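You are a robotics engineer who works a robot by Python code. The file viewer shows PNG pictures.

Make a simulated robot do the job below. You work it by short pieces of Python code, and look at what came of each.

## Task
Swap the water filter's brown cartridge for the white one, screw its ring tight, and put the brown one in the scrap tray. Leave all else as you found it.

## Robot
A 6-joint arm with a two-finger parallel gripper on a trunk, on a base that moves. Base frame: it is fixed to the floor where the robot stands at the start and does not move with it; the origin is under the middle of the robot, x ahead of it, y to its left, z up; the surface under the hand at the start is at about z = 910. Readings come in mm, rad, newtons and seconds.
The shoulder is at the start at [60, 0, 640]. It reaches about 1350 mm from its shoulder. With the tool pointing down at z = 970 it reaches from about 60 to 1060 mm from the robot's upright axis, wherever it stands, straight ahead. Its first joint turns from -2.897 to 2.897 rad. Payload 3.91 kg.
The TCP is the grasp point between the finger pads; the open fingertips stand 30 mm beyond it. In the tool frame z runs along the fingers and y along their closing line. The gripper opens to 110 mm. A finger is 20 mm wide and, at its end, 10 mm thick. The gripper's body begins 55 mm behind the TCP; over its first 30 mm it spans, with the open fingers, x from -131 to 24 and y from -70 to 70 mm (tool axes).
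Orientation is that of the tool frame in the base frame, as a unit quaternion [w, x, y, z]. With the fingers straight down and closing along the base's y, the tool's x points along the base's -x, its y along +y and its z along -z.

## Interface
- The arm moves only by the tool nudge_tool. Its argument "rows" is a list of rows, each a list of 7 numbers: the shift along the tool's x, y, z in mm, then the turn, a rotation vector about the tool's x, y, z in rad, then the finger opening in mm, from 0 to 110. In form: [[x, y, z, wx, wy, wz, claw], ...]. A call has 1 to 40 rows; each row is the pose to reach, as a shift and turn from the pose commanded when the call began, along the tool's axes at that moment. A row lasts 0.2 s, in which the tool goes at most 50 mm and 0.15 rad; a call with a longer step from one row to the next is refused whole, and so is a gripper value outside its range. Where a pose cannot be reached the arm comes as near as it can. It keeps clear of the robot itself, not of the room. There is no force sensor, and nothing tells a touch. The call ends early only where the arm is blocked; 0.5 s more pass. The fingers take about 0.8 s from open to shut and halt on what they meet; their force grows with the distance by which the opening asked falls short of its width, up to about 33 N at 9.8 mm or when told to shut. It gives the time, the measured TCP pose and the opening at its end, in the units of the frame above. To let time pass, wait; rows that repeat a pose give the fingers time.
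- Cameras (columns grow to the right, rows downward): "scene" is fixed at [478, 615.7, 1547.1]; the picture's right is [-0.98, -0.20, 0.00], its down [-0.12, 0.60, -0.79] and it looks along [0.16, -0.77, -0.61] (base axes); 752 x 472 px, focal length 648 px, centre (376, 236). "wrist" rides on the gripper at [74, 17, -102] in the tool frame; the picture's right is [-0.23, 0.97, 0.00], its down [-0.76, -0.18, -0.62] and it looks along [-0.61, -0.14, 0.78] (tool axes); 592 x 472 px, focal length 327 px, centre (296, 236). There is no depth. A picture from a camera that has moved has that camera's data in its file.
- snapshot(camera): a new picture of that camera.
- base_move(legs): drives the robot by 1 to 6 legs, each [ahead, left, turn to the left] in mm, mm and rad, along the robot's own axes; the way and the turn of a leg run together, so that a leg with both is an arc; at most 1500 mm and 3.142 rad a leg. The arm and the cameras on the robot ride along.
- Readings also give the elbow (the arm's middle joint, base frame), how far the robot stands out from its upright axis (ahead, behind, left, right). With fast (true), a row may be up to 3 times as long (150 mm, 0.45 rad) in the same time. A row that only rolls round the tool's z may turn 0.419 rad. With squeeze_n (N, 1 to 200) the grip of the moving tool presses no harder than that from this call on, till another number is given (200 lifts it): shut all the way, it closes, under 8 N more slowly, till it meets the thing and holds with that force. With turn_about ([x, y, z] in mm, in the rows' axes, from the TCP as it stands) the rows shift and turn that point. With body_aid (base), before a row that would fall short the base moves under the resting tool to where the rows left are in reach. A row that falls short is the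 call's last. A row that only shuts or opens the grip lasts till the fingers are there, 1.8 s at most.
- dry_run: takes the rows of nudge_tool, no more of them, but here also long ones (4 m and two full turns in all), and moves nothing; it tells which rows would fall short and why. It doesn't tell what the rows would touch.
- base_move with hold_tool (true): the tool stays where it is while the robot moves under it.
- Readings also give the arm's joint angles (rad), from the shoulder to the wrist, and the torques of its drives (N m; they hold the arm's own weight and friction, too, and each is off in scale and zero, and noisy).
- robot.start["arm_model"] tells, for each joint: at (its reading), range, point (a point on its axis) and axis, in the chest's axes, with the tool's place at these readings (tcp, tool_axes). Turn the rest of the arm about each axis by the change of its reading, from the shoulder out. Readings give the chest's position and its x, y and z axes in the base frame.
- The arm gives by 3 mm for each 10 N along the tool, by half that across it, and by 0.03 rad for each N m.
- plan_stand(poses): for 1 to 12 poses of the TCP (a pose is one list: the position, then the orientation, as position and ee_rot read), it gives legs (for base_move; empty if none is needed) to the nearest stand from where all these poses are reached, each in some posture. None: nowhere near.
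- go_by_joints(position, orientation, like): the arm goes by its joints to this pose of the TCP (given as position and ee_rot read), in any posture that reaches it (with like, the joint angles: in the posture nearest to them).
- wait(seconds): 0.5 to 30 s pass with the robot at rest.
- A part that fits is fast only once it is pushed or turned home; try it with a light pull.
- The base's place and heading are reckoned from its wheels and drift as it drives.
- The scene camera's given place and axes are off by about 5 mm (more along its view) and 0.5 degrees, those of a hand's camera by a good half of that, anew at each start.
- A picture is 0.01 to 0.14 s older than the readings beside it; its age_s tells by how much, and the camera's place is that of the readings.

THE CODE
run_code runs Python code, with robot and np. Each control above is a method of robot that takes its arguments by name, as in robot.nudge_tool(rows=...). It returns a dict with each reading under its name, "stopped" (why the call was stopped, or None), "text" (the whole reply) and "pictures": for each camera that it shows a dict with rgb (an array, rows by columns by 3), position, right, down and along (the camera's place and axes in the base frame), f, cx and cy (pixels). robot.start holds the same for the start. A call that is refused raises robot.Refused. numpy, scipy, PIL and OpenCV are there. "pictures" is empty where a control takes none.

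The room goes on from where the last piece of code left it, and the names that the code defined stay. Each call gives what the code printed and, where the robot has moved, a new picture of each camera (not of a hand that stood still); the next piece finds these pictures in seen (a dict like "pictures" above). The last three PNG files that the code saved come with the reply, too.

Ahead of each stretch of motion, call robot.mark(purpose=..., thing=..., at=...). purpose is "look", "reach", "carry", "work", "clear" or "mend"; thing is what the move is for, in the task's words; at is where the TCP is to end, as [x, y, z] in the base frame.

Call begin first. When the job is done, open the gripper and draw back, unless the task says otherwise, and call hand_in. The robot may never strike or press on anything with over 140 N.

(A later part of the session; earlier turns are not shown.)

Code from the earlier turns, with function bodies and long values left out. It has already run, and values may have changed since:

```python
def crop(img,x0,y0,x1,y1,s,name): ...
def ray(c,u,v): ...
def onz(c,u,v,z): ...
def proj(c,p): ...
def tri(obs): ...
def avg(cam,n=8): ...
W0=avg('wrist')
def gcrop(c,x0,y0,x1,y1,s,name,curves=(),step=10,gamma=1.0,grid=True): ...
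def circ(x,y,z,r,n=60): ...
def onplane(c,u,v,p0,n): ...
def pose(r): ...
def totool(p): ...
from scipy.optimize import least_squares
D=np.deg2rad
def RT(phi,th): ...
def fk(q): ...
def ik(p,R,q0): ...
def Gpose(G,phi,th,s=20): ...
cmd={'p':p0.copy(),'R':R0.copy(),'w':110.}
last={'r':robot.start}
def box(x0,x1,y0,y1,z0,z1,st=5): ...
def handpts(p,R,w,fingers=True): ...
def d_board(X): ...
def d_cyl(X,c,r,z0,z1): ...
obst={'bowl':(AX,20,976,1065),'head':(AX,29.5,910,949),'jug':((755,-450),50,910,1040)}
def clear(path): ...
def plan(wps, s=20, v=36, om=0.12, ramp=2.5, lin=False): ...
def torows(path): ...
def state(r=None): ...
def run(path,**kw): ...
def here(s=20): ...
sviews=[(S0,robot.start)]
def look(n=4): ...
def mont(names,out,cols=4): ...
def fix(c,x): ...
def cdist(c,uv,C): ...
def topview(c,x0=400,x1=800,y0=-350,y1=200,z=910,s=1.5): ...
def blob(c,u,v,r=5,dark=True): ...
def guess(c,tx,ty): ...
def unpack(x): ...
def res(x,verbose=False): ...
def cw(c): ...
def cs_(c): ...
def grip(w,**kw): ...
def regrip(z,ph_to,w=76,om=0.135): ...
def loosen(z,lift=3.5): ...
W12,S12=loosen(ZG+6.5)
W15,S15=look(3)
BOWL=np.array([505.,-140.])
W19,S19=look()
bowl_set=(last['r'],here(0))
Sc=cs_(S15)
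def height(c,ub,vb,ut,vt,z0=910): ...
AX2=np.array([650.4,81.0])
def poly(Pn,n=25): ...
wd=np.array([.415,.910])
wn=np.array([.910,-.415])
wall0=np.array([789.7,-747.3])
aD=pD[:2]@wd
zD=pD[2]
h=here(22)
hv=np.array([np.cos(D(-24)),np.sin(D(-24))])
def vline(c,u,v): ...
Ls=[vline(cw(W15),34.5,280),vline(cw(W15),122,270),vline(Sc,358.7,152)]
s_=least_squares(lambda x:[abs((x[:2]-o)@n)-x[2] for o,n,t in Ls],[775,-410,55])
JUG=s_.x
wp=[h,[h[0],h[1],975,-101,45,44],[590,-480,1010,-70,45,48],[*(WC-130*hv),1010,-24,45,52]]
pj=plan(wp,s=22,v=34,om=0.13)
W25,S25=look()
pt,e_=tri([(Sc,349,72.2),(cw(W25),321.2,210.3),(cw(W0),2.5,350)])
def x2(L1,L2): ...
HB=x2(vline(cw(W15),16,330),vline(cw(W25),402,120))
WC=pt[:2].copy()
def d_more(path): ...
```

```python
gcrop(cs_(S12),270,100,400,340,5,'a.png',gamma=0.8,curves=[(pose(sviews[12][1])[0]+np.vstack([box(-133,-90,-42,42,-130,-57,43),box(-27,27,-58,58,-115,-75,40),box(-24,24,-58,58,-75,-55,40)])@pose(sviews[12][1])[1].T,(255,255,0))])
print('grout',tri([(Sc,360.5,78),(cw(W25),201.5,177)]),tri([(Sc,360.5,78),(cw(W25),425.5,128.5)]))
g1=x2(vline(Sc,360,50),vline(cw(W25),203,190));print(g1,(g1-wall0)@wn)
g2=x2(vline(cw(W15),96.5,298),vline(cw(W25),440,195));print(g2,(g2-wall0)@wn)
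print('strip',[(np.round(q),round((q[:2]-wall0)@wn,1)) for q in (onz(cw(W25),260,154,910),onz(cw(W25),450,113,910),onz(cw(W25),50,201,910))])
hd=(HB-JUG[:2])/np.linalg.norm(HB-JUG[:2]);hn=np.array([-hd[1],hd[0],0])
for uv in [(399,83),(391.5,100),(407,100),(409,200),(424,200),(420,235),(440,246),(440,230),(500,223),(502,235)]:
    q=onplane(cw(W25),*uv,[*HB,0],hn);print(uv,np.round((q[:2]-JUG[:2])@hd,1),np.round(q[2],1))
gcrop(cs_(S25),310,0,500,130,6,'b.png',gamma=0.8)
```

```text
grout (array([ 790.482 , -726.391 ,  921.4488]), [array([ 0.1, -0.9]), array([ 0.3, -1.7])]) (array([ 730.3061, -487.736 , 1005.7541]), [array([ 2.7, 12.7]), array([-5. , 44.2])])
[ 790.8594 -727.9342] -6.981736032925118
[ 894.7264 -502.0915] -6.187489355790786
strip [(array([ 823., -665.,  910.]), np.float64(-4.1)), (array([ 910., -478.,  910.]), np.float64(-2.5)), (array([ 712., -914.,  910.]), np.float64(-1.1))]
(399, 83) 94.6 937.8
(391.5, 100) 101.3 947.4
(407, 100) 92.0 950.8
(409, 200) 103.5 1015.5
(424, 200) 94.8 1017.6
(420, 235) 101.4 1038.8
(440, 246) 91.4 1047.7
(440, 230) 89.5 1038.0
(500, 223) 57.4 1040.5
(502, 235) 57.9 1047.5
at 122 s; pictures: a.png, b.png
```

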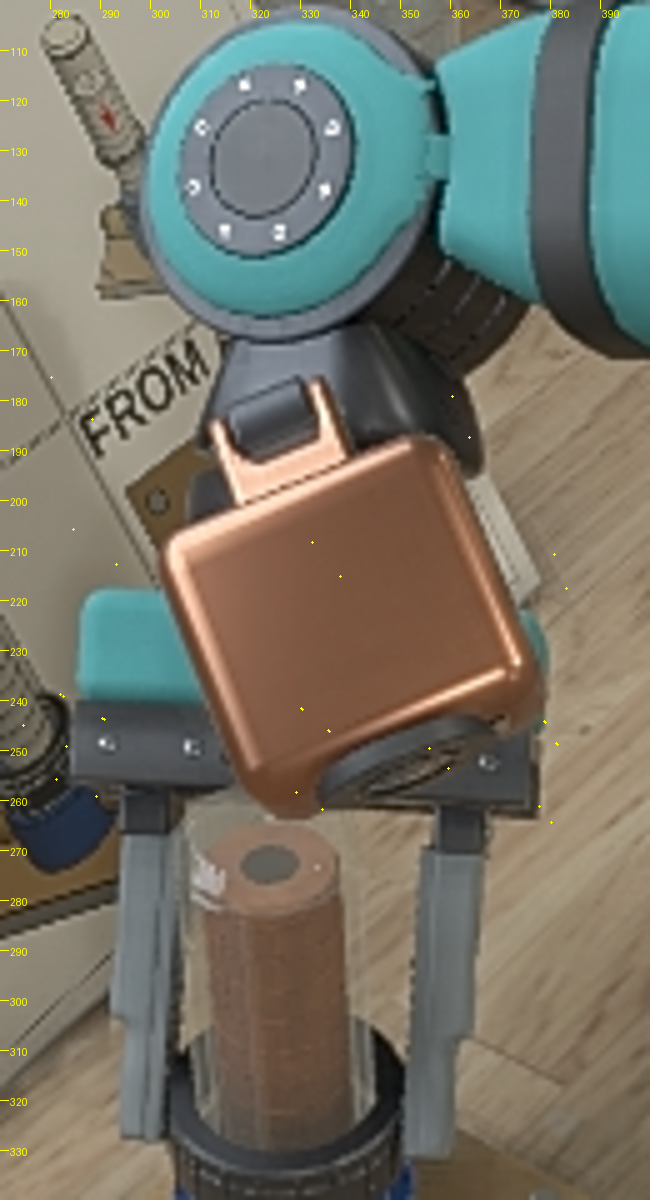

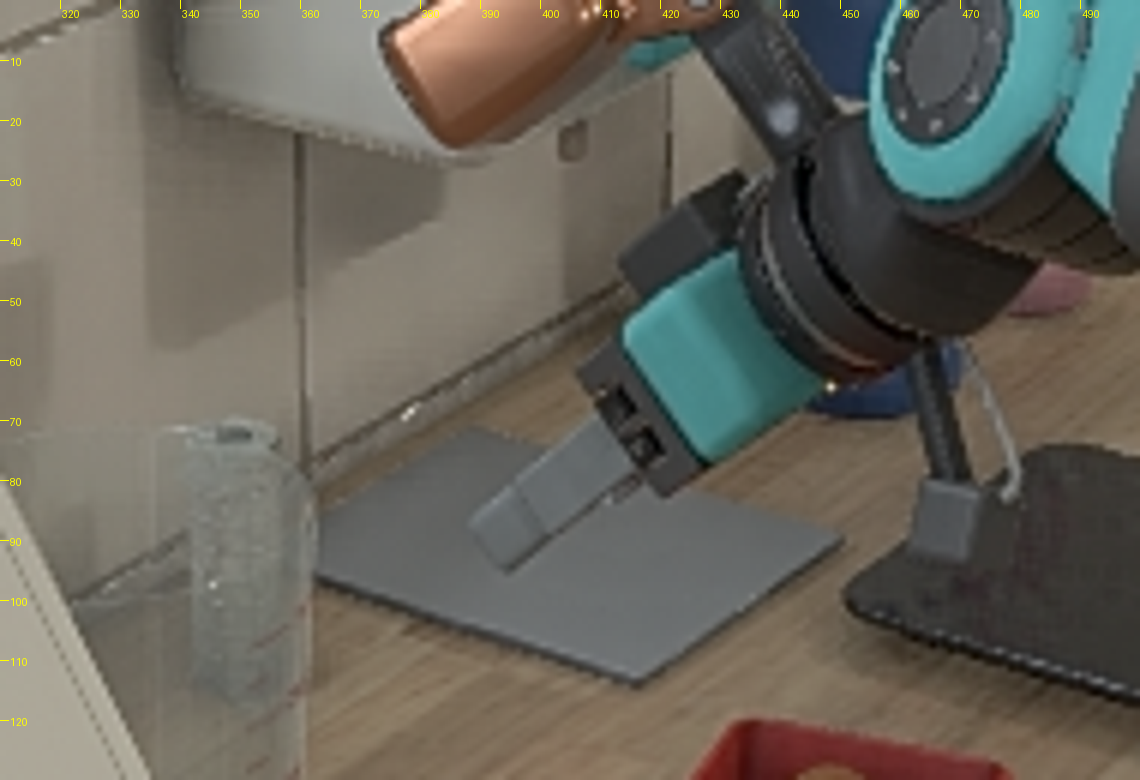

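```python
BODY=np.vstack([box(-24,24,-56,56,-75,-55,4),box(-27,27,-56,56,-115,-75,4),box(-42,-24,-30,30,-115,-68),box(-133,-90,-28,40,-130,-57),box(-100,-30,-15,15,-170,-130),box(62,103,-2,36,-136,-96),box(-38,38,-38,38,-170,-115),box(-50,50,-55,55,-255,-170,10)])
aD=-268;zD=1075
obst['handle']=(HB,8,930,1048);obst['handle2']=((HB+JUG[:2])/2+hd*20,22,1035,1050)
for th in (50,55,60):
  for ph in (-18,-12,-6,0):
    pp=[(*Gpose([*(WC-k*np.array([np.cos(D(ph)),np.sin(D(ph))])),z],ph,th,21),48) for z in (970,985) for k in (0,15,30,60)];c_=clear(pp);print(th,ph,{k:float(c_[k]) for k in('top','jug','handle','handle2','white')},d_more(pp))
```

```text
50 -18 {'top': 46.6, 'jug': 56.4, 'handle': 6.6, 'handle2': 21.2, 'white': 8.0} [51.   3.3]
50 -12 {'top': 46.6, 'jug': 61.9, 'handle': 11.4, 'handle2': 26.2, 'white': 8.0} [48.5  0. ]
50 -6 {'top': 46.6, 'jug': 66.7, 'handle': 17.0, 'handle2': 31.3, 'white': 8.0} [46.4  0. ]
50 0 {'top': 46.6, 'jug': 72.4, 'handle': 23.6, 'handle2': 37.3, 'white': 8.0} [44.7  0. ]
55 -18 {'top': 42.7, 'jug': 56.4, 'handle': 6.6, 'handle2': 21.2, 'white': 8.0} [62.8 11.3]
55 -12 {'top': 42.7, 'jug': 62.0, 'handle': 12.4, 'handle2': 26.6, 'white': 8.0} [59.6  7.1]
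55 -6 {'top': 42.7, 'jug': 67.7, 'handle': 19.4, 'handle2': 32.8, 'white': 8.0} [56.5  2.7]
55 0 {'top': 42.7, 'jug': 74.1, 'handle': 27.0, 'handle2': 39.7, 'white': 8.0} [53.7  0. ]
60 -18 {'top': 29.3, 'jug': 56.4, 'handle': 7.1, 'handle2': 21.2, 'white': 8.0} [63.2 20. ]
60 -12 {'top': 29.3, 'jug': 62.3, 'handle': 14.5, 'handle2': 27.5, 'white': 8.0} [59.9 16.4]
60 -6 {'top': 29.3, 'jug': 68.8, 'handle': 22.5, 'handle2': 34.6, 'white': 8.0} [56.8 12.3]
60 0 {'top': 29.3, 'jug': 75.9, 'handle': 30.7, 'handle2': 42.3, 'white': 8.0} [54.   6.3]
at 122 s; pictures: none, as the robot has not moved
```

```python
obst['tray']=((585,-495),32,910,943)
PW=-10;hw=np.array([np.cos(D(PW)),np.sin(D(PW))]);WCc=WC+[2.0,-0.3]
robot.mark(purpose='reach',thing='white cartridge',at=list(Gpose([*WCc,968],PW,60,21)[0]))
wp=[here(21),[*(WCc-70*hw),996,PW-2,58,50],[*(WCc-30*hw),976,PW,60,50],[*WCc,968,PW,60,50]]
pk=plan(wp,s=21,v=20,om=0.1);print(len(pk),clear(pk),d_more(pk));dr=robot.dry_run(rows=torows(pk))['text'];print(dr)
if dr.startswith('every'):
    run(pk);W26,S26=look()
    gcrop(cw(W26),180,0,460,290,4.5,'a.png',gamma=0.8,curves=[(circ(*WC,910,15.7),(255,0,0)),(circ(*WC,999.8,15.7),(255,0,0))])
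    gcrop(cs_(S26),310,0,500,130,6,'b.png',gamma=0.8)
```

```text
10 {'board': np.float64(211.3), 'top': np.float64(27.3), 'head': np.float64(503.4), 'jug': np.float64(64.1), 'bowl': np.float64(265.3), 'ring': np.float64(380.4), 'spigot': np.float64(498.6), 'white': np.float64(8.9), 'handle': np.float64(16.1), 'handle2': np.float64(30.3), 'tray': np.float64(3.1)} [56.6 20.7]
every row is in reach
t 125.0 p [ 762.4 -576.1  980.3] err(base) [-0.8 -0.5  1.8] rot err [ 0.004  0.    -0.004] w 50.5 stop None 
  q [0.803, 0.293, 0.0, 1.559, 1.063, 0.621, -1.314] tq [-1.63, -45.36, 0.49, -22.2, 0.74, -0.08, -0.1]
at 125 s; pictures: scene, wrist, a.png, b.png
```

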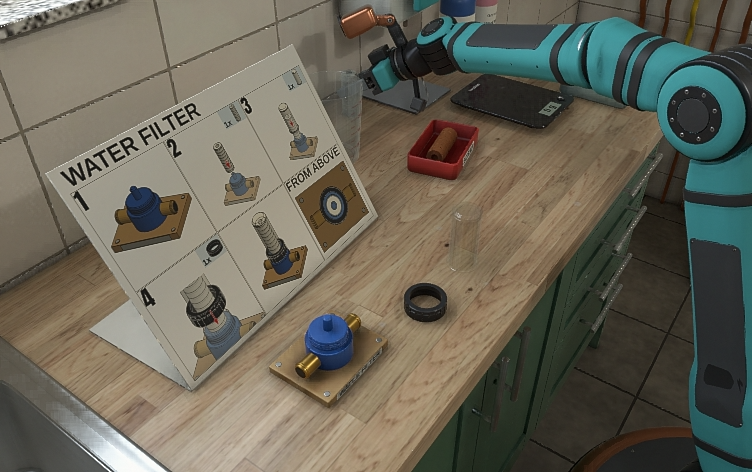

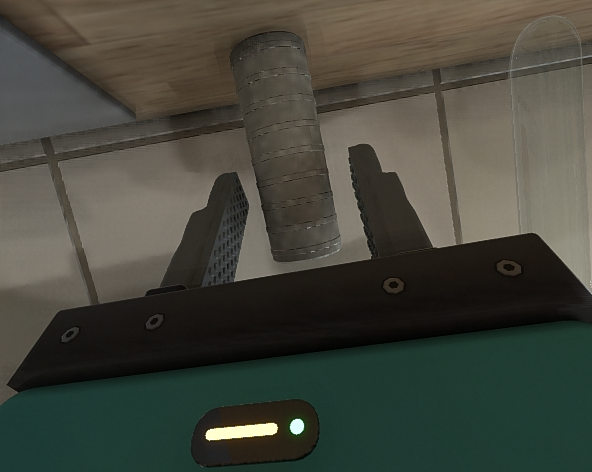

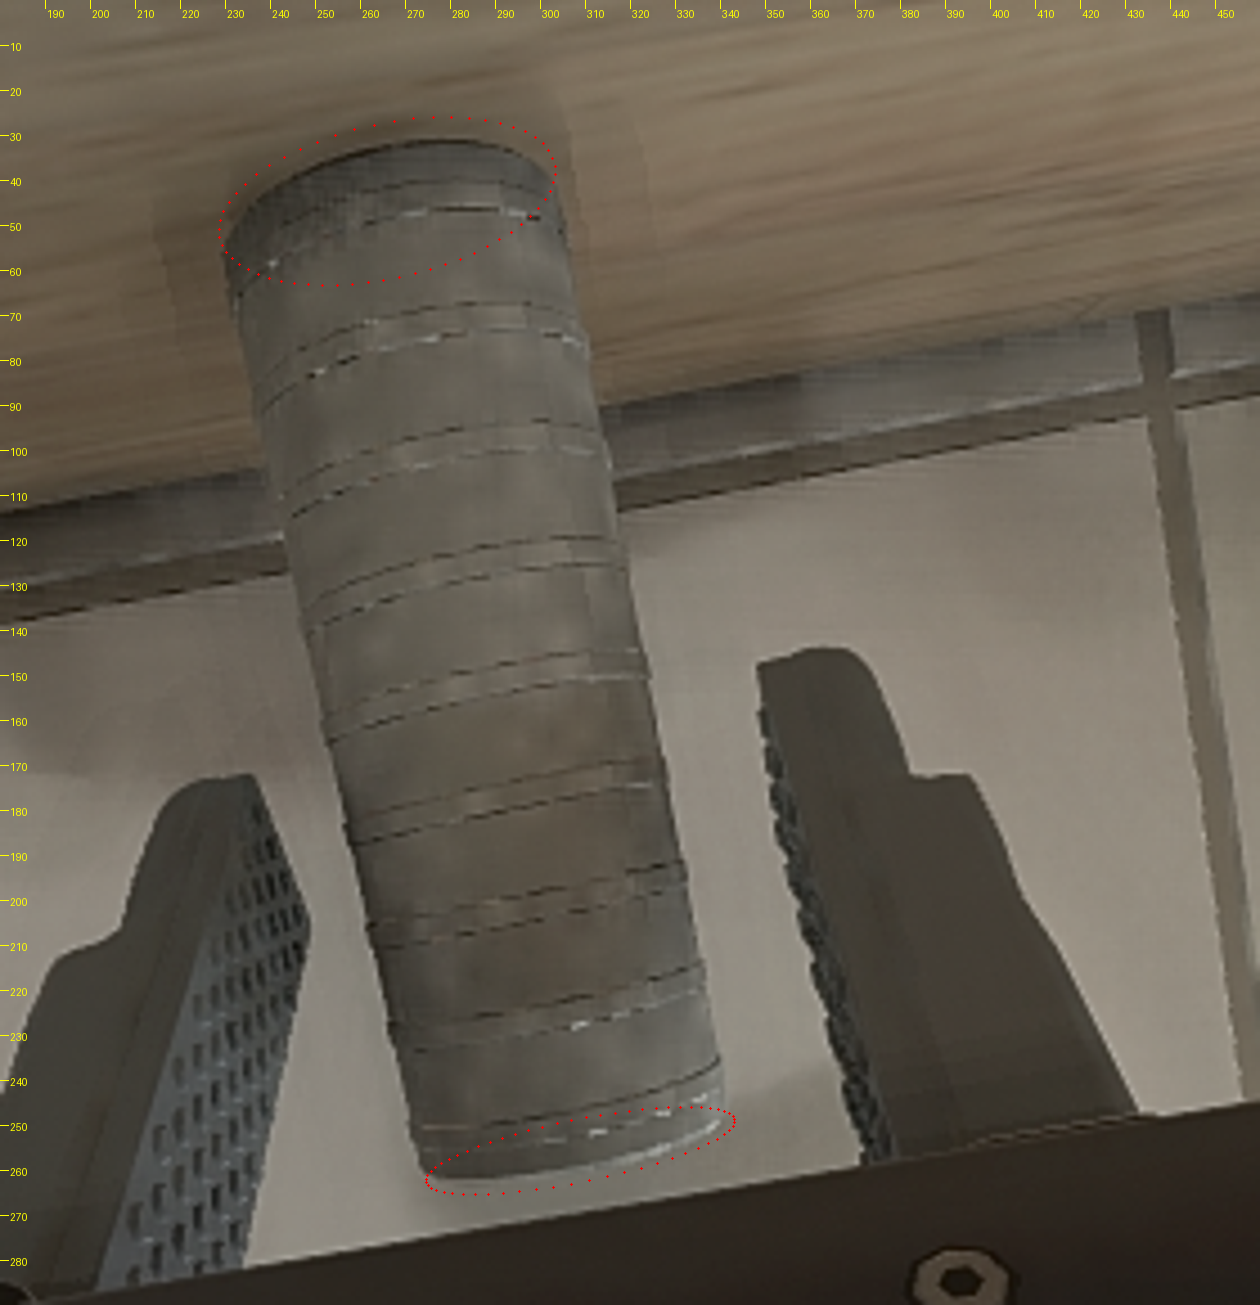

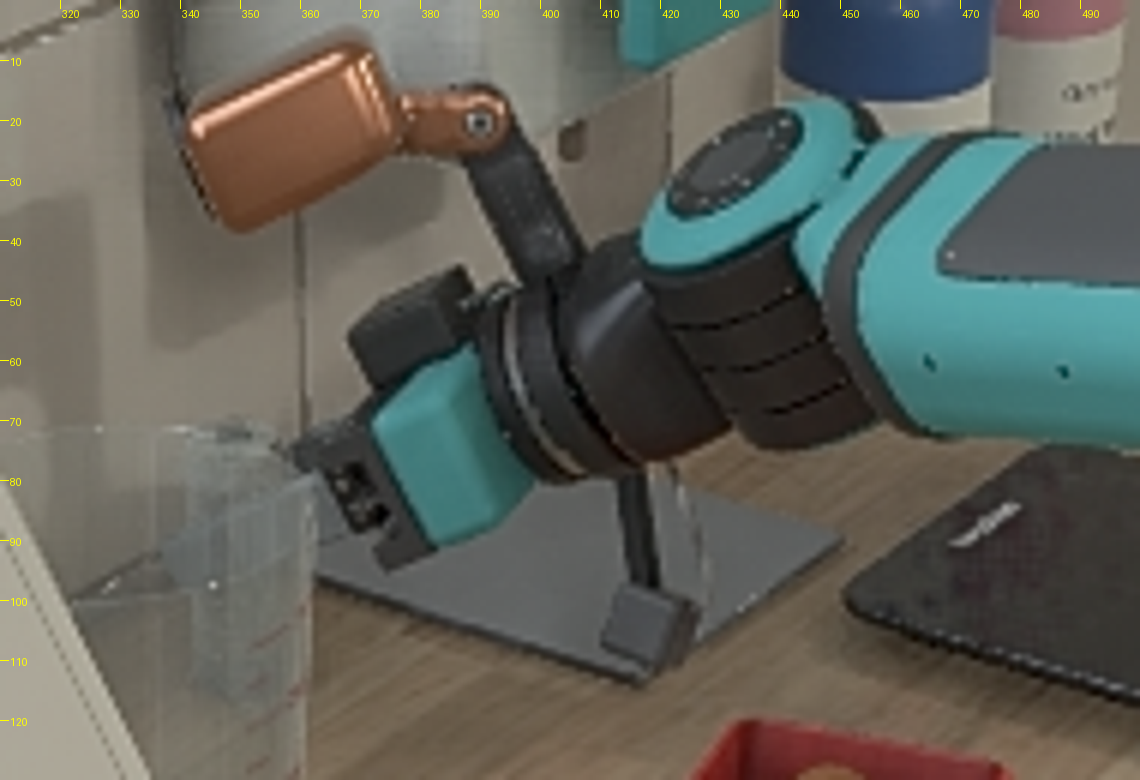

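```python
grip(0);W27,S27=look();white_grip=last['r']
gcrop(cw(W27),180,0,460,290,4.5,'a.png',gamma=0.7,curves=[(circ(781.6,-579,910,15.7),(255,0,0)),(circ(781.6,-579,999.8,15.7),(255,0,0))])
```

```text
t 125.8 p [ 761.8 -575.4  980.7] err(base) [-1.4  0.2  2.2] rot err [ 0.005  0.005 -0.001] w 30.9 stop None 
  q [0.803, 0.291, 0.0, 1.559, 1.059, 0.621, -1.311] tq [-0.81, -44.78, 0.6, -22.93, 0.76, -0.09, -0.09]
at 126 s; pictures: scene, wrist, a.png
```

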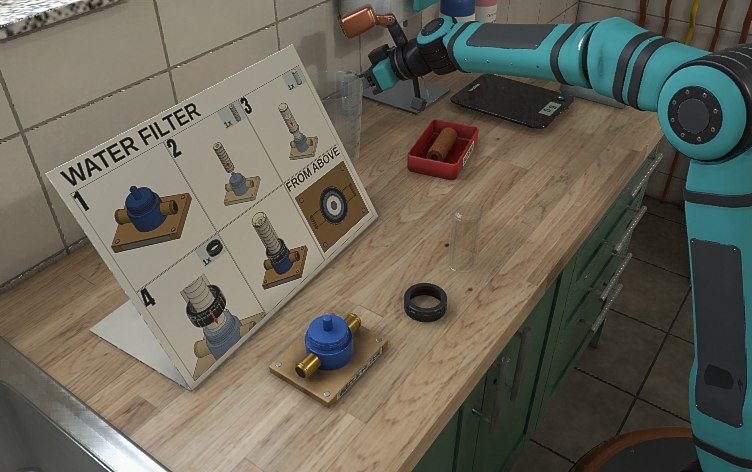

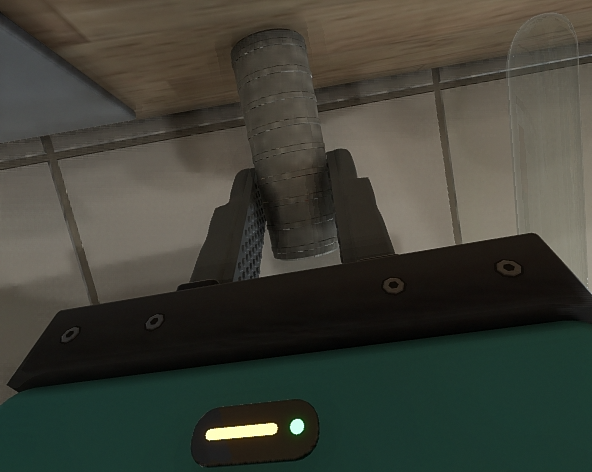

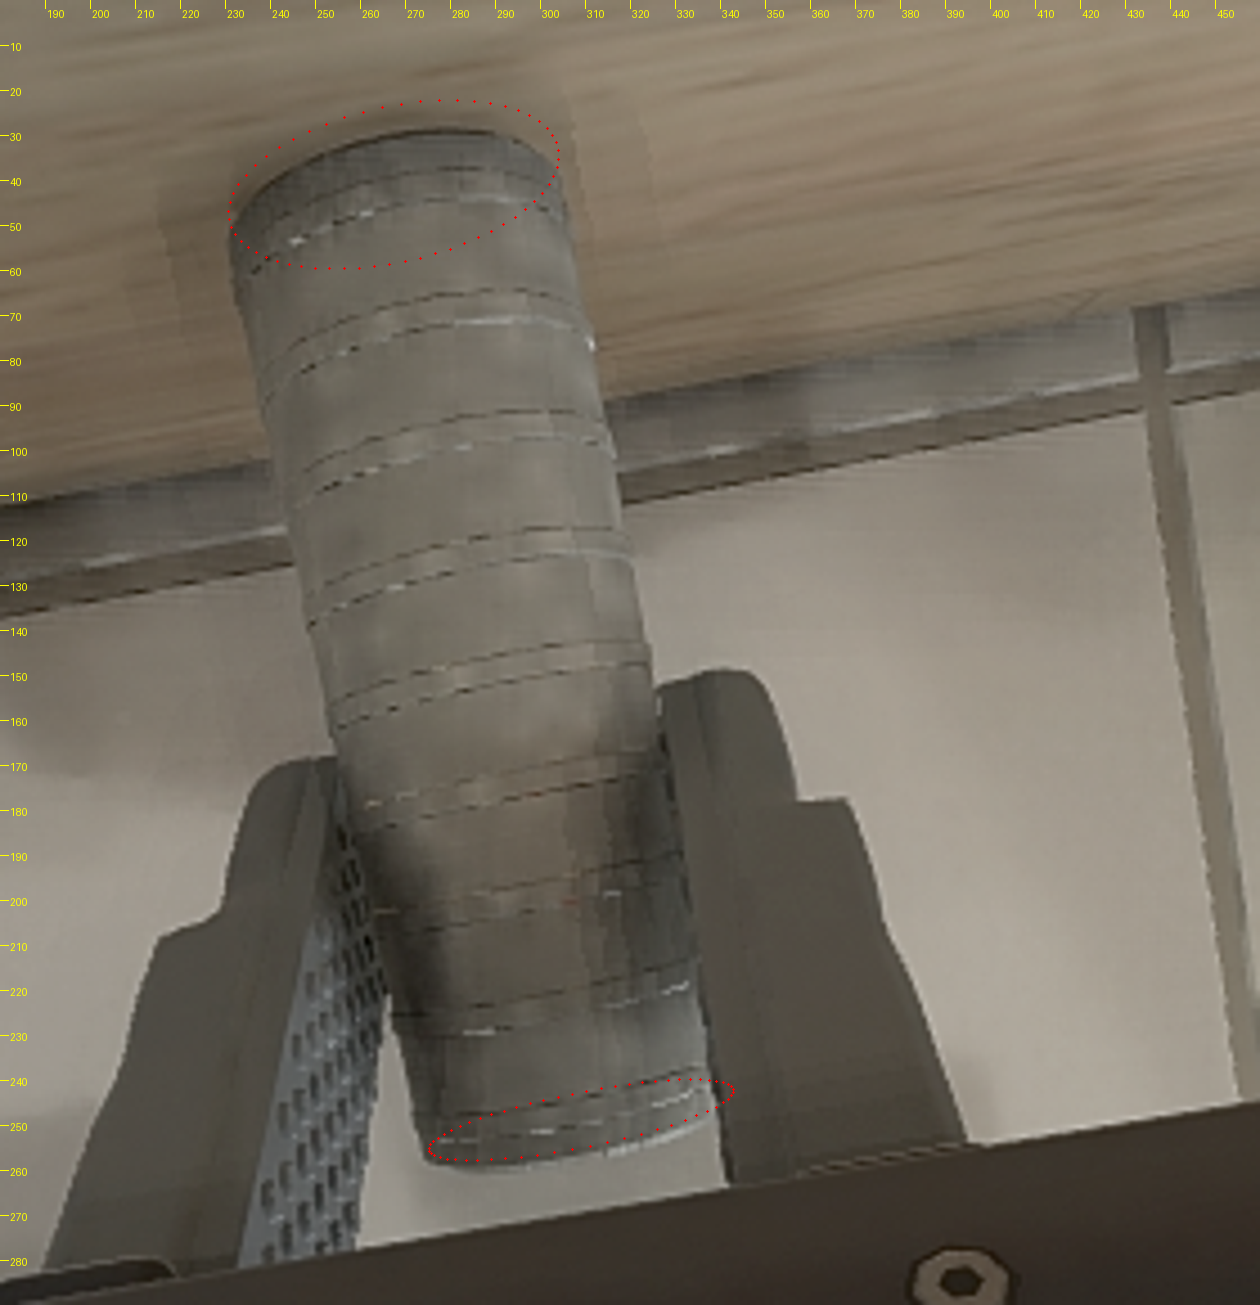

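```python
obst.pop('white');PI=10
robot.mark(purpose='carry',thing='white cartridge',at=list(Gpose([*AX2,1058],PI,60,21)[0]))
wp=[here(21),[*(WCc-6*hw),979,PW,60,0],[*(WCc-50*hw),1000,PW,60,0],[*(WCc-115*hw),1040,PW,60,0],[620,-440,1080,-8,60,0],[605,-220,1090,0,60,0],[632,10,1085,8,60,0],[*AX2,1068,PI,60,0],[*AX2,1056,PI,60,0]]
pl=plan(wp,s=21,v=36,om=0.12,ramp=4)
print(len(pl),clear([(p,R,31) for p,R,w in pl]),d_more([(p,R,31) for p,R,w in pl]))
mn={}
for p,R,w in pl:
    G=p+21*R[:,2];Xc=np.vstack([circ(G[0],G[1],G[2]+dz,16,16) for dz in(-60,-30,0,30)])
    for k,v in {**{k:d_cyl(Xc,*v) for k,v in obst.items()},'board':d_board(Xc)}.items(): mn[k]=round(min(mn.get(k,1e9),float(v)),1)
print(mn);print([np.round(p+21*R[:,2]).tolist() for p,R,w in pl[:7]])
dr=robot.dry_run(rows=torows(pl))['text'];print(dr)
```

```text
27 {'board': np.float64(109.3), 'top': np.float64(31.4), 'head': np.float64(93.8), 'jug': np.float64(64.3), 'bowl': np.float64(53.7), 'ring': np.float64(114.9), 'spigot': np.float64(52.8), 'handle': np.float64(17.0), 'handle2': np.float64(29.9), 'tray': np.float64(10.2)} [60.7 20.4]
{'head': 47.0, 'jug': 85.9, 'bowl': 70.7, 'ring': 101.4, 'spigot': 6.0, 'handle': 53.8, 'handle2': 69.1, 'tray': 59.4, 'board': 78.3}
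[[779.0, -578.0, 972.0], [771.0, -577.0, 982.0], [752.0, -574.0, 992.0], [724.0, -569.0, 1004.0], [694.0, -565.0, 1022.0], [665.0, -558.0, 1042.0], [646.0, -533.0, 1057.0]]
every row is in reach
at 126 s; pictures: scene, wrist
```

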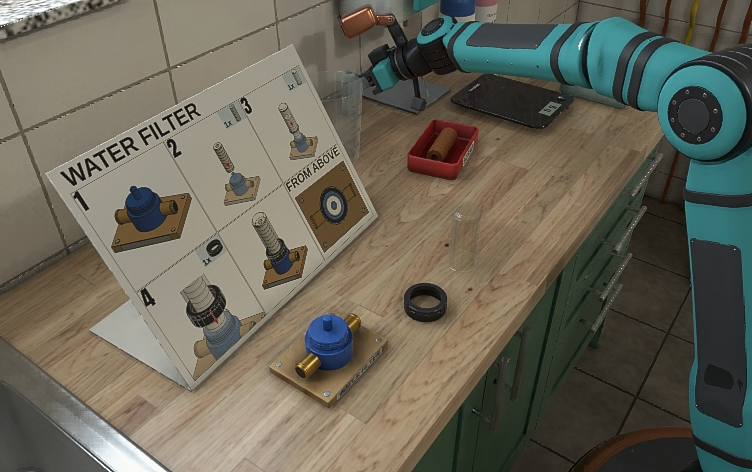

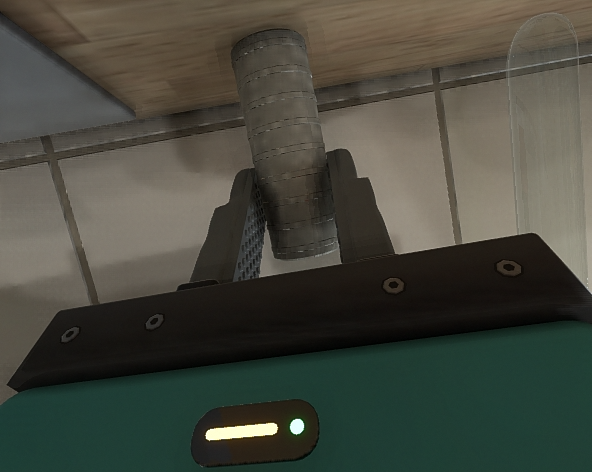

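```python
run(pl);W28,S28=look()
gcrop(cw(W28),180,0,400,280,4.5,'a.png',gamma=0.8,curves=[(circ(*AX2,988,4.5),(255,0,0))])
gcrop(cs_(S28),295,250,365,350,11,'b.png',gamma=0.9,curves=[(circ(*AX2,988,4.5),(255,0,0)),(circ(*AX2,997.5,15.7),(255,255,0))])
```

```text
t 132.3 p [ 632.1   78.8 1069.1] err(base) [-0.4  1.   2.6] rot err [ 0.004  0.001 -0.001] w 30.9 stop None 
  q [-0.119, -0.332, 0.0, 2.066, 0.141, 0.363, -0.159] tq [-0.87, -7.38, 0.56, -23.0, 0.1, -1.23, -0.05]
at 132 s; pictures: scene, wrist, a.png, b.png
```

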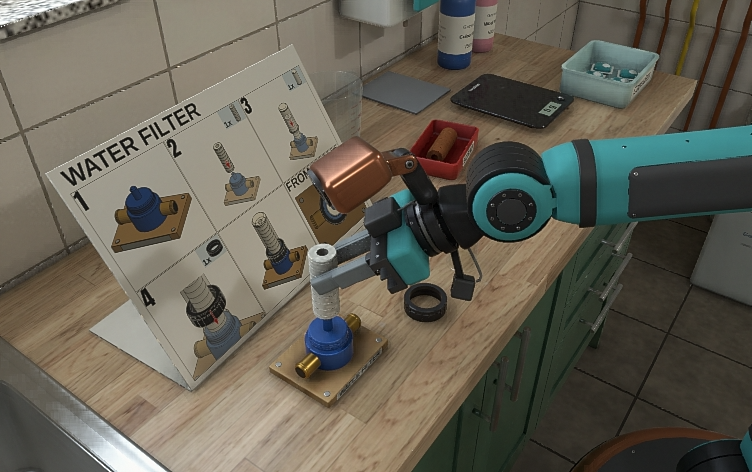

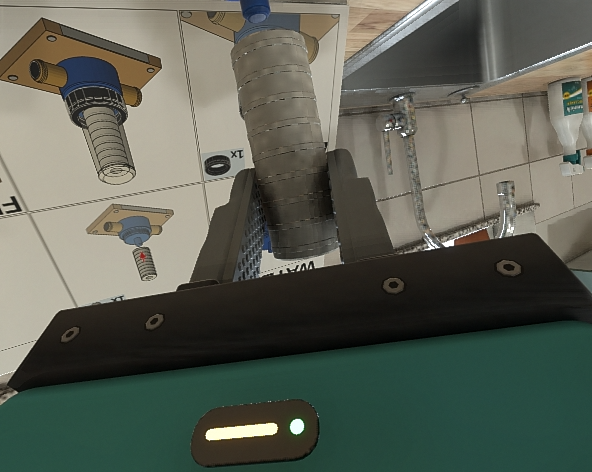

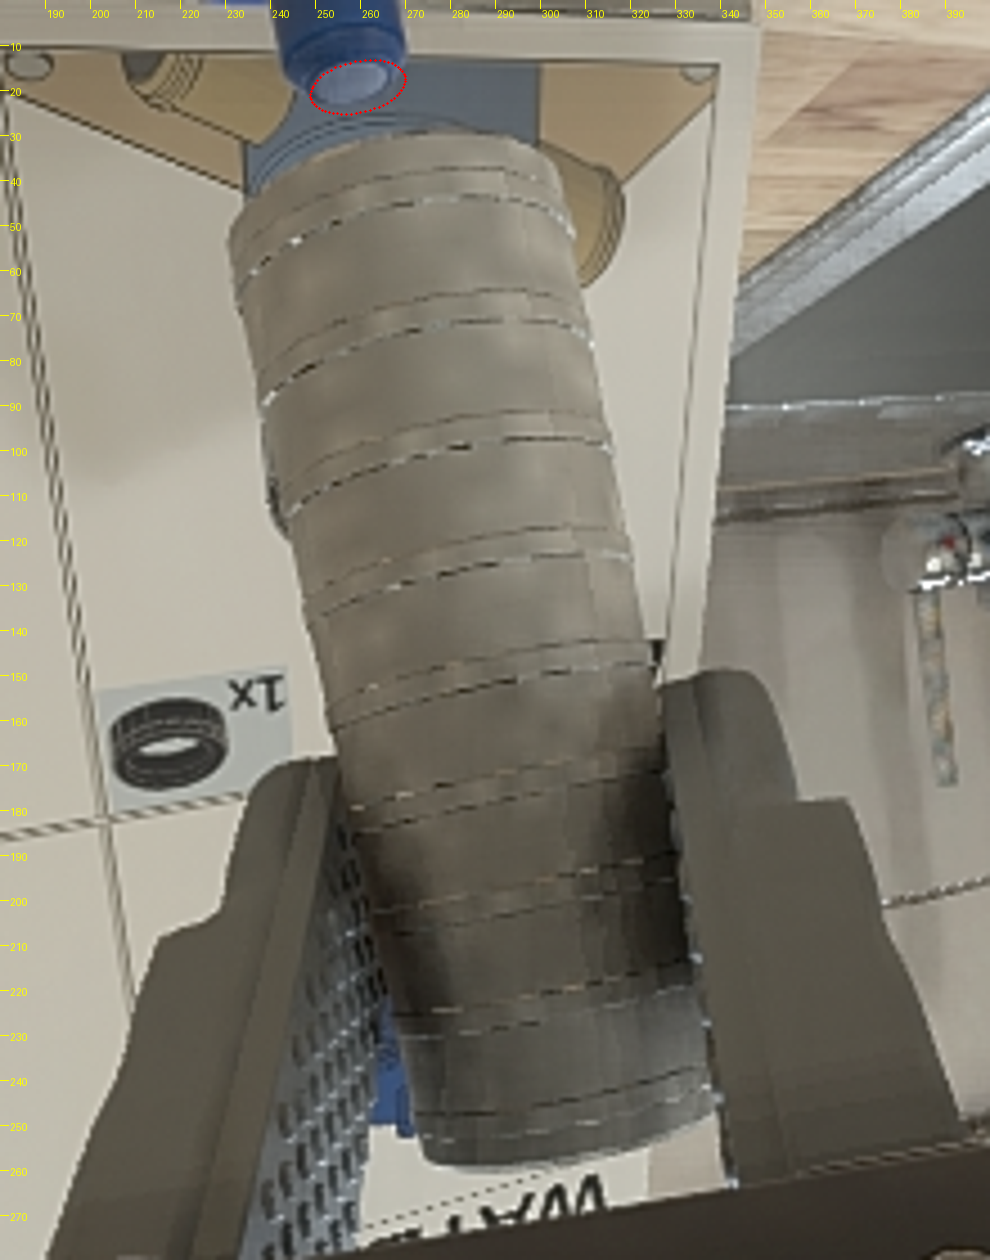

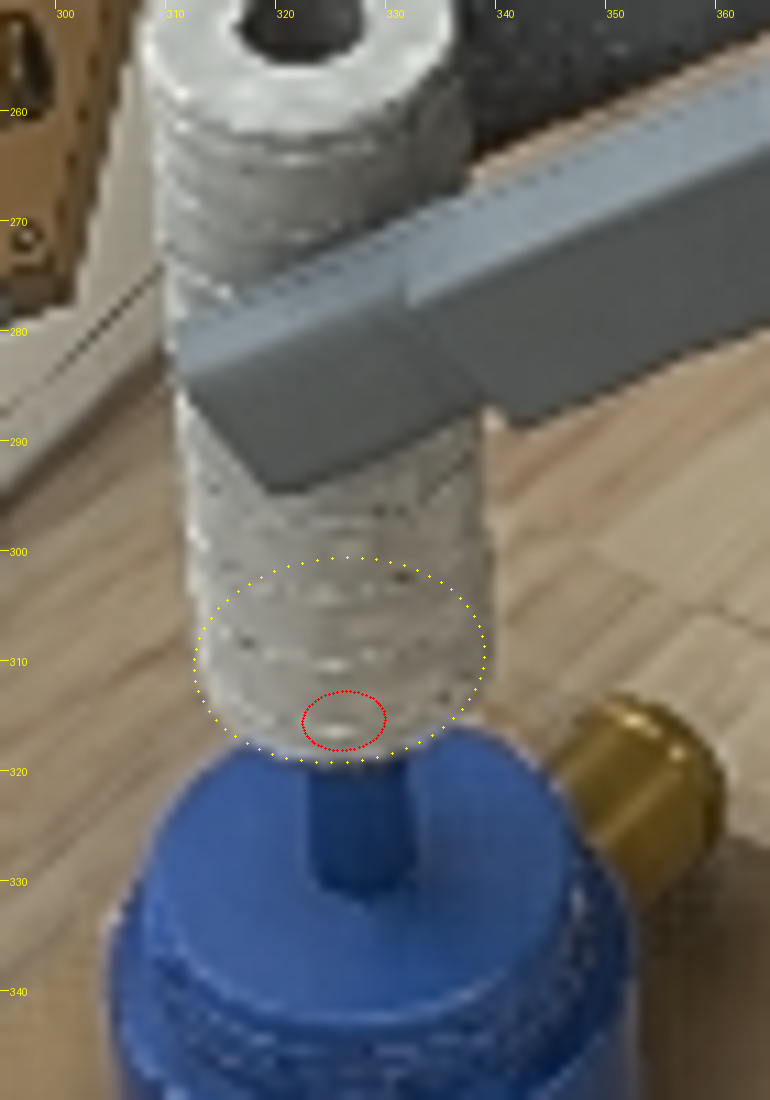

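```python
gcrop(W28,220,0,320,80,12,'a.png',gamma=0.9,step=5)
c=cw(W28)
def bear(c,u,v):
    o,d=ray(c,u,v);return np.arctan2(d[1],d[0])
dist=np.linalg.norm(c['position'][:2]-AX2)
bs=bear(c,257.8,18.2);bs2=(bear(c,241.6,5)+bear(c,269,3))/2
for L,R_ in [((231,53),(305,42)),((238,90),(312,82)),((253,160),(322,140)),((273.5,254),(339.5,238))]:
    bl,br=bear(c,*L),bear(c,*R_);print('r',round(dist*np.sin(abs(bl-br)/2),2),'spigot minus cartridge (to the left)',round(dist*(bs-(bl+br)/2),2),round(dist*(bs2-(bl+br)/2),2))
c=cs_(S28);dist=np.linalg.norm(c['position'][:2]-AX2)
bs=(bear(c,323.2,327)+bear(c,333,327))/2
for L,R_ in [((313.3,310),(340.1,308)),((308.2,253),(336.4,253))]:
    bl,br=bear(c,*L),bear(c,*R_);print('scene r',round(dist*np.sin(abs(bl-br)/2),2),round(dist*(bs-(bl+br)/2),2))
```

```text
r 15.78 spigot minus cartridge (to the left) -1.73 -1.58
r 15.9 spigot minus cartridge (to the left) -1.43 -1.27
r 15.76 spigot minus cartridge (to the left) -1.22 -1.06
r 15.55 spigot minus cartridge (to the left) -1.07 -0.91
scene r 15.94 -0.11
scene r 15.52 -0.52
at 132 s; pictures: a.png
```

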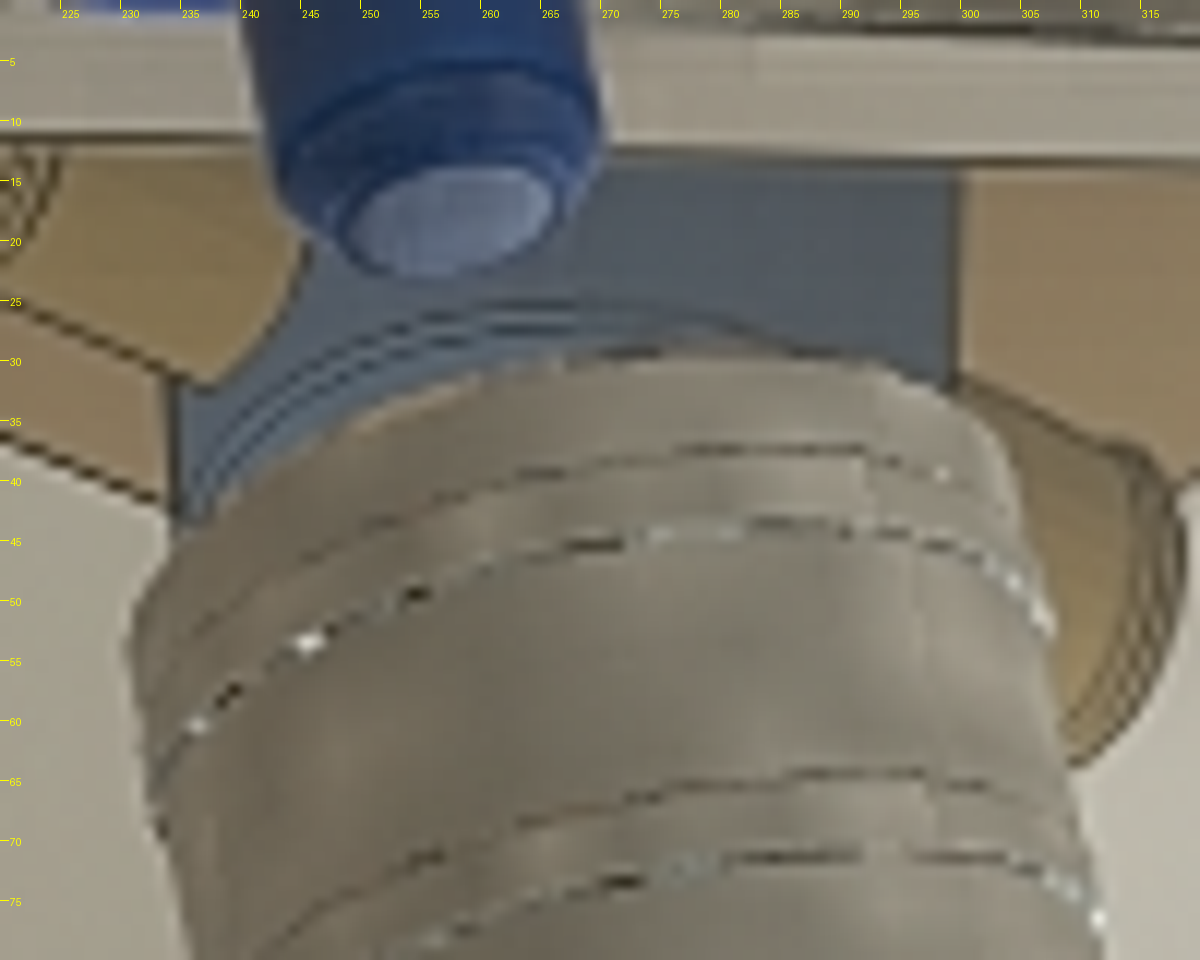

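```python
h=here(21);yt=cmd['R'][:2,1];g=np.array(h[:2])-1.5*yt
robot.mark(purpose='work',thing='white cartridge',at=list(Gpose([*g,1024],PI,60,21)[0]))
run(plan([h,[*g,1050,PI,60,0],[*g,1024,PI,60,0]],s=21,v=6,ramp=1.5));W29,S29=look()
gcrop(cw(W29),180,0,400,280,4.5,'a.png',gamma=0.8)
gcrop(cs_(S29),295,250,365,350,11,'b.png',gamma=0.9,curves=[(circ(*AX2,1056,15.7),(255,0,0)),(circ(*AX2,966.5,15.7),(255,255,0))])
```

```text
t 133.9 p [ 631.3   77.  1037.2] err(base) [-1.5  0.6  2.7] rot err [ 0.003 -0.002  0.005] w 30.9 stop None 
  q [-0.115, -0.326, 0.0, 2.121, 0.182, 0.304, -0.202] tq [-0.75, -6.58, 0.55, -20.56, 0.1, -0.6, -0.07]
at 134 s; pictures: scene, wrist, a.png, b.png
```

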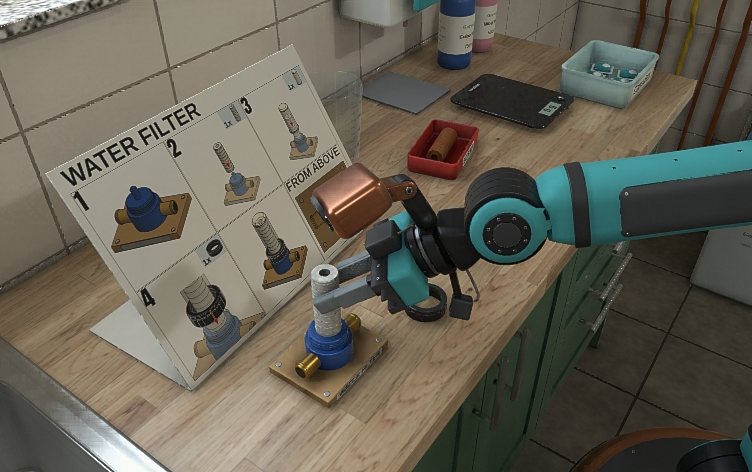

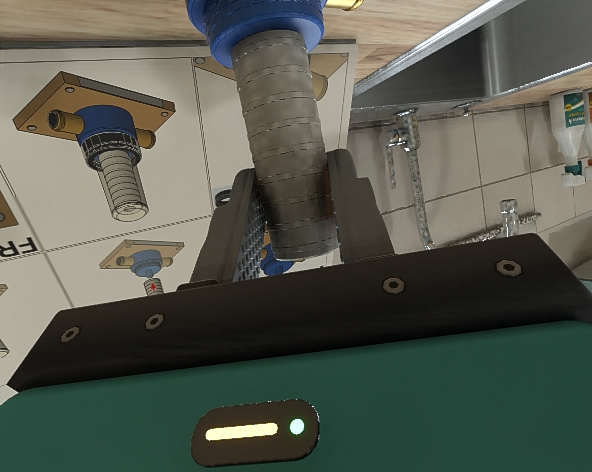

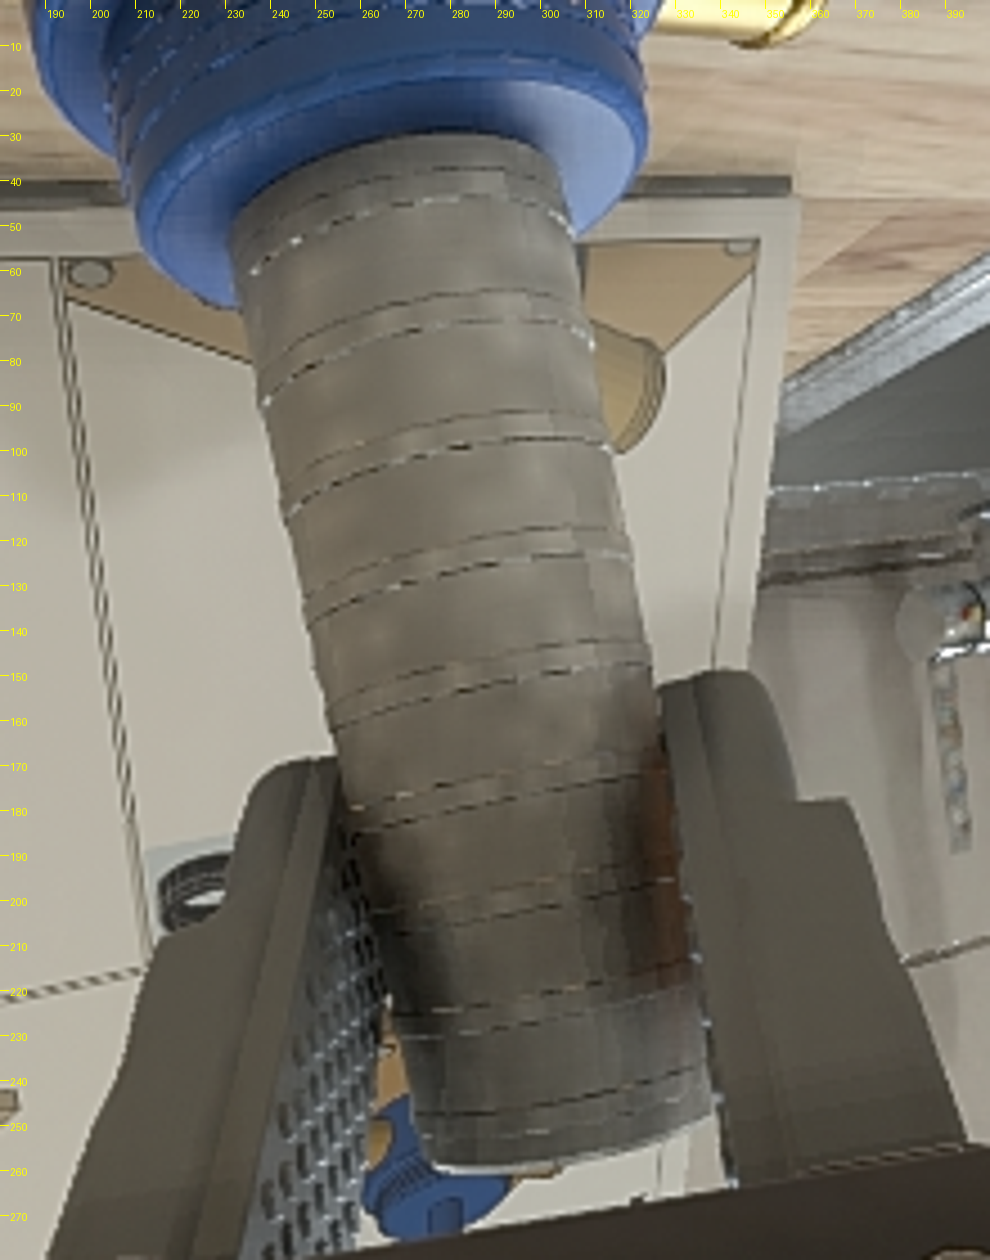

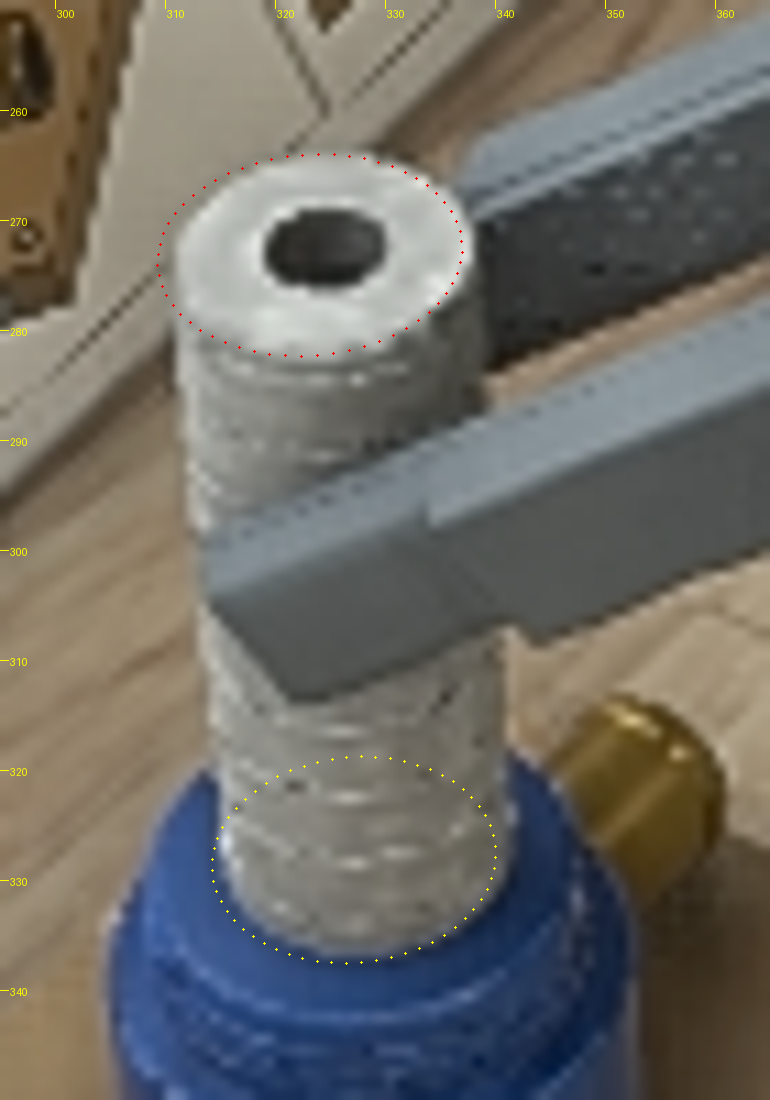

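```python
run(plan([here(21),[*g,1020.5,PI,60,0]],s=21,v=2,ramp=.5));W30,S30=look()
gcrop(W29,190,0,340,80,6,'t0.png',gamma=0.8);gcrop(W30,190,0,340,80,6,'t1.png',gamma=0.8);mont(['t0.png','t1.png'],'a.png',1)
print(blob(S29,324.5,272.5,7),blob(S30,324.5,272.5,7),blob(S19,323.8,272.8,7))
```

```text
t 134.7 p [ 631.8   77.3 1036.3] err(base) [-1.   0.9  5.3] rot err [ 0.006 -0.011  0.002] w 30.9 stop None 
  q [-0.113, -0.328, 0.0, 2.126, 0.19, 0.291, -0.211] tq [-0.77, -1.67, 0.43, -13.98, -0.2, 1.68, 0.0]
(np.float64(324.3), np.float64(272.77)) (np.float64(325.08), np.float64(272.77)) (np.float64(323.8), np.float64(273.11))
at 135 s; pictures: scene, wrist, a.png
```

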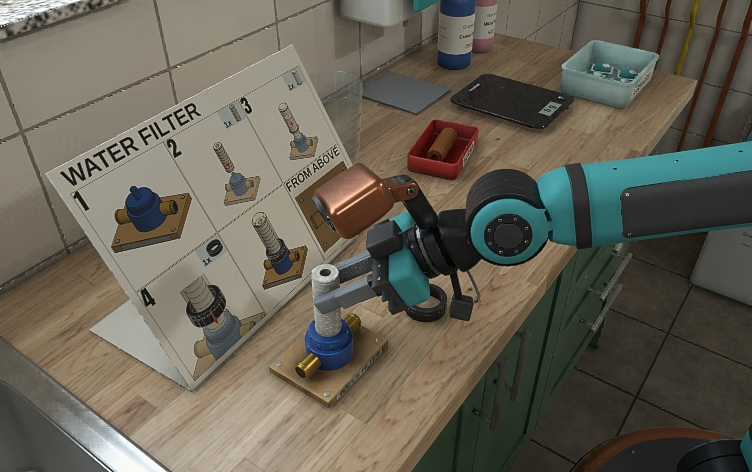

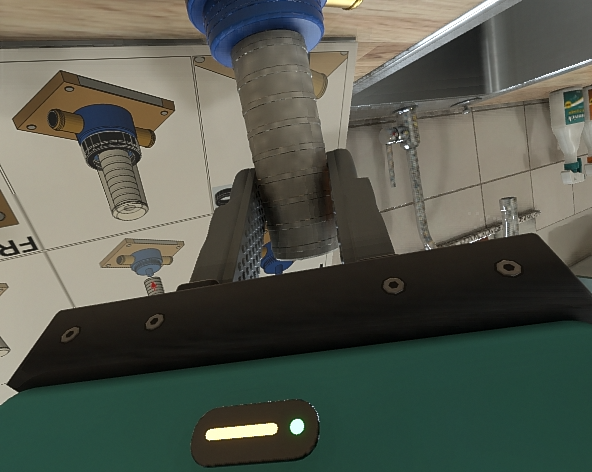

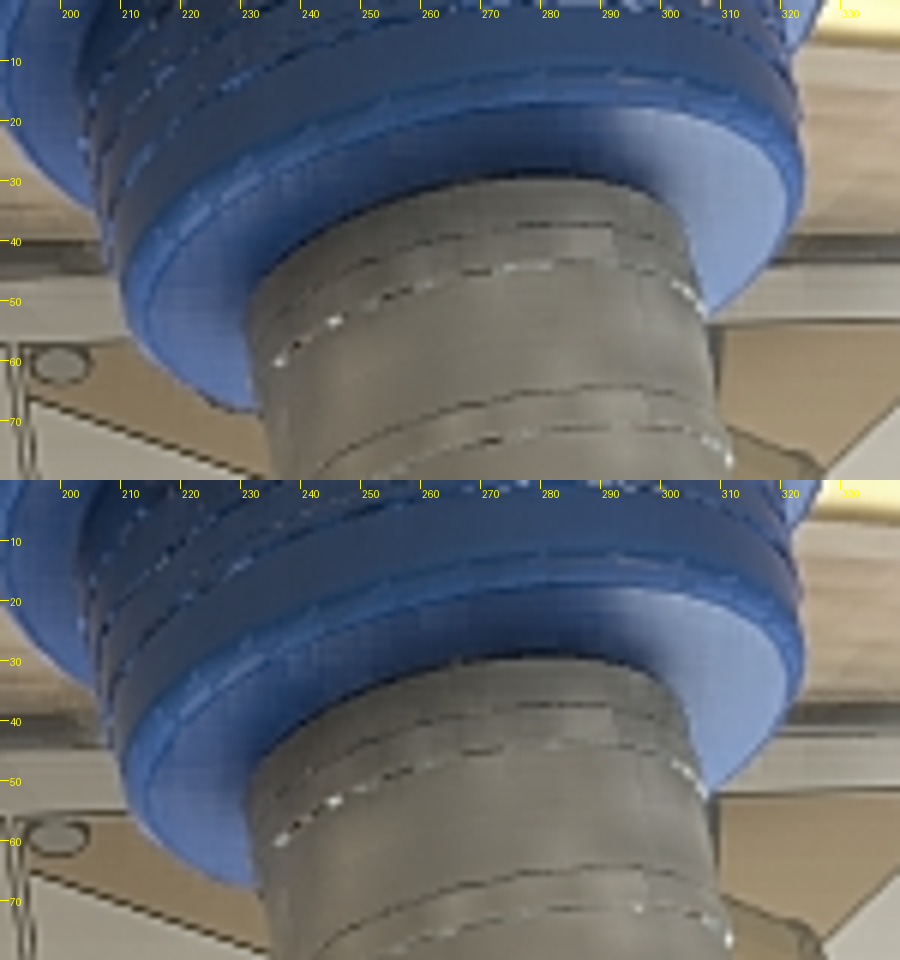

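```python
robot.mark(purpose='clear',thing='white cartridge',at=list(Gpose([*(g-40*np.array([np.cos(D(PI)),np.sin(D(PI))])),1050],PI,60,21)[0]))
run([(*Gpose([*g,1023.7],PI,60,21),0),(*Gpose([*g,1023.7],PI,60,21),54)]);W31,S31=look(3)
print(blob(S31,324.5,272.5,7))
obst.pop('spigot');obst['cart']=(AX2,16,966,1057)
hi=np.array([np.cos(D(PI)),np.sin(D(PI))])
wp=[here(21),[*(g-35*hi),1046,PI,57,56],[565,-10,1070,6,35,62],[515,-115,1055,1,8,68],[*BOWL,1015,0,0,68],[*BOWL,987.7-21,0,0,68]]
pm=plan(wp,s=21,v=34,om=0.13,ramp=3);print(len(pm),clear(pm),pm[-1][0],bowl_set[1]);print(robot.dry_run(rows=torows(pm))['text'])
```

```text
t 135.4 p [ 630.6   76.6 1036. ] err(base) [-2.2  0.2  1.8] rot err [ 0.003 -0.002  0.001] w 54.0 stop None 
  q [-0.113, -0.328, 0.0, 2.124, 0.185, 0.3, -0.206] tq [-1.05, -7.32, 0.36, -23.26, 0.08, -1.06, -0.07]
(np.float64(324.2), np.float64(272.89))
14 {'board': np.float64(95.1), 'top': np.float64(47.7), 'head': np.float64(64.7), 'jug': np.float64(213.2), 'bowl': np.float64(11.9), 'ring': np.float64(46.3), 'handle': np.float64(339.6), 'handle2': np.float64(301.1), 'tray': np.float64(284.2), 'cart': np.float64(10.3)} [ 505.  -140.   987.7] [np.float64(505.0), np.float64(-140.0), np.float64(987.7), np.float64(0.0), np.float64(0.0), np.float64(0.0)]
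every row is in reach
at 135 s; pictures: scene, wrist
```

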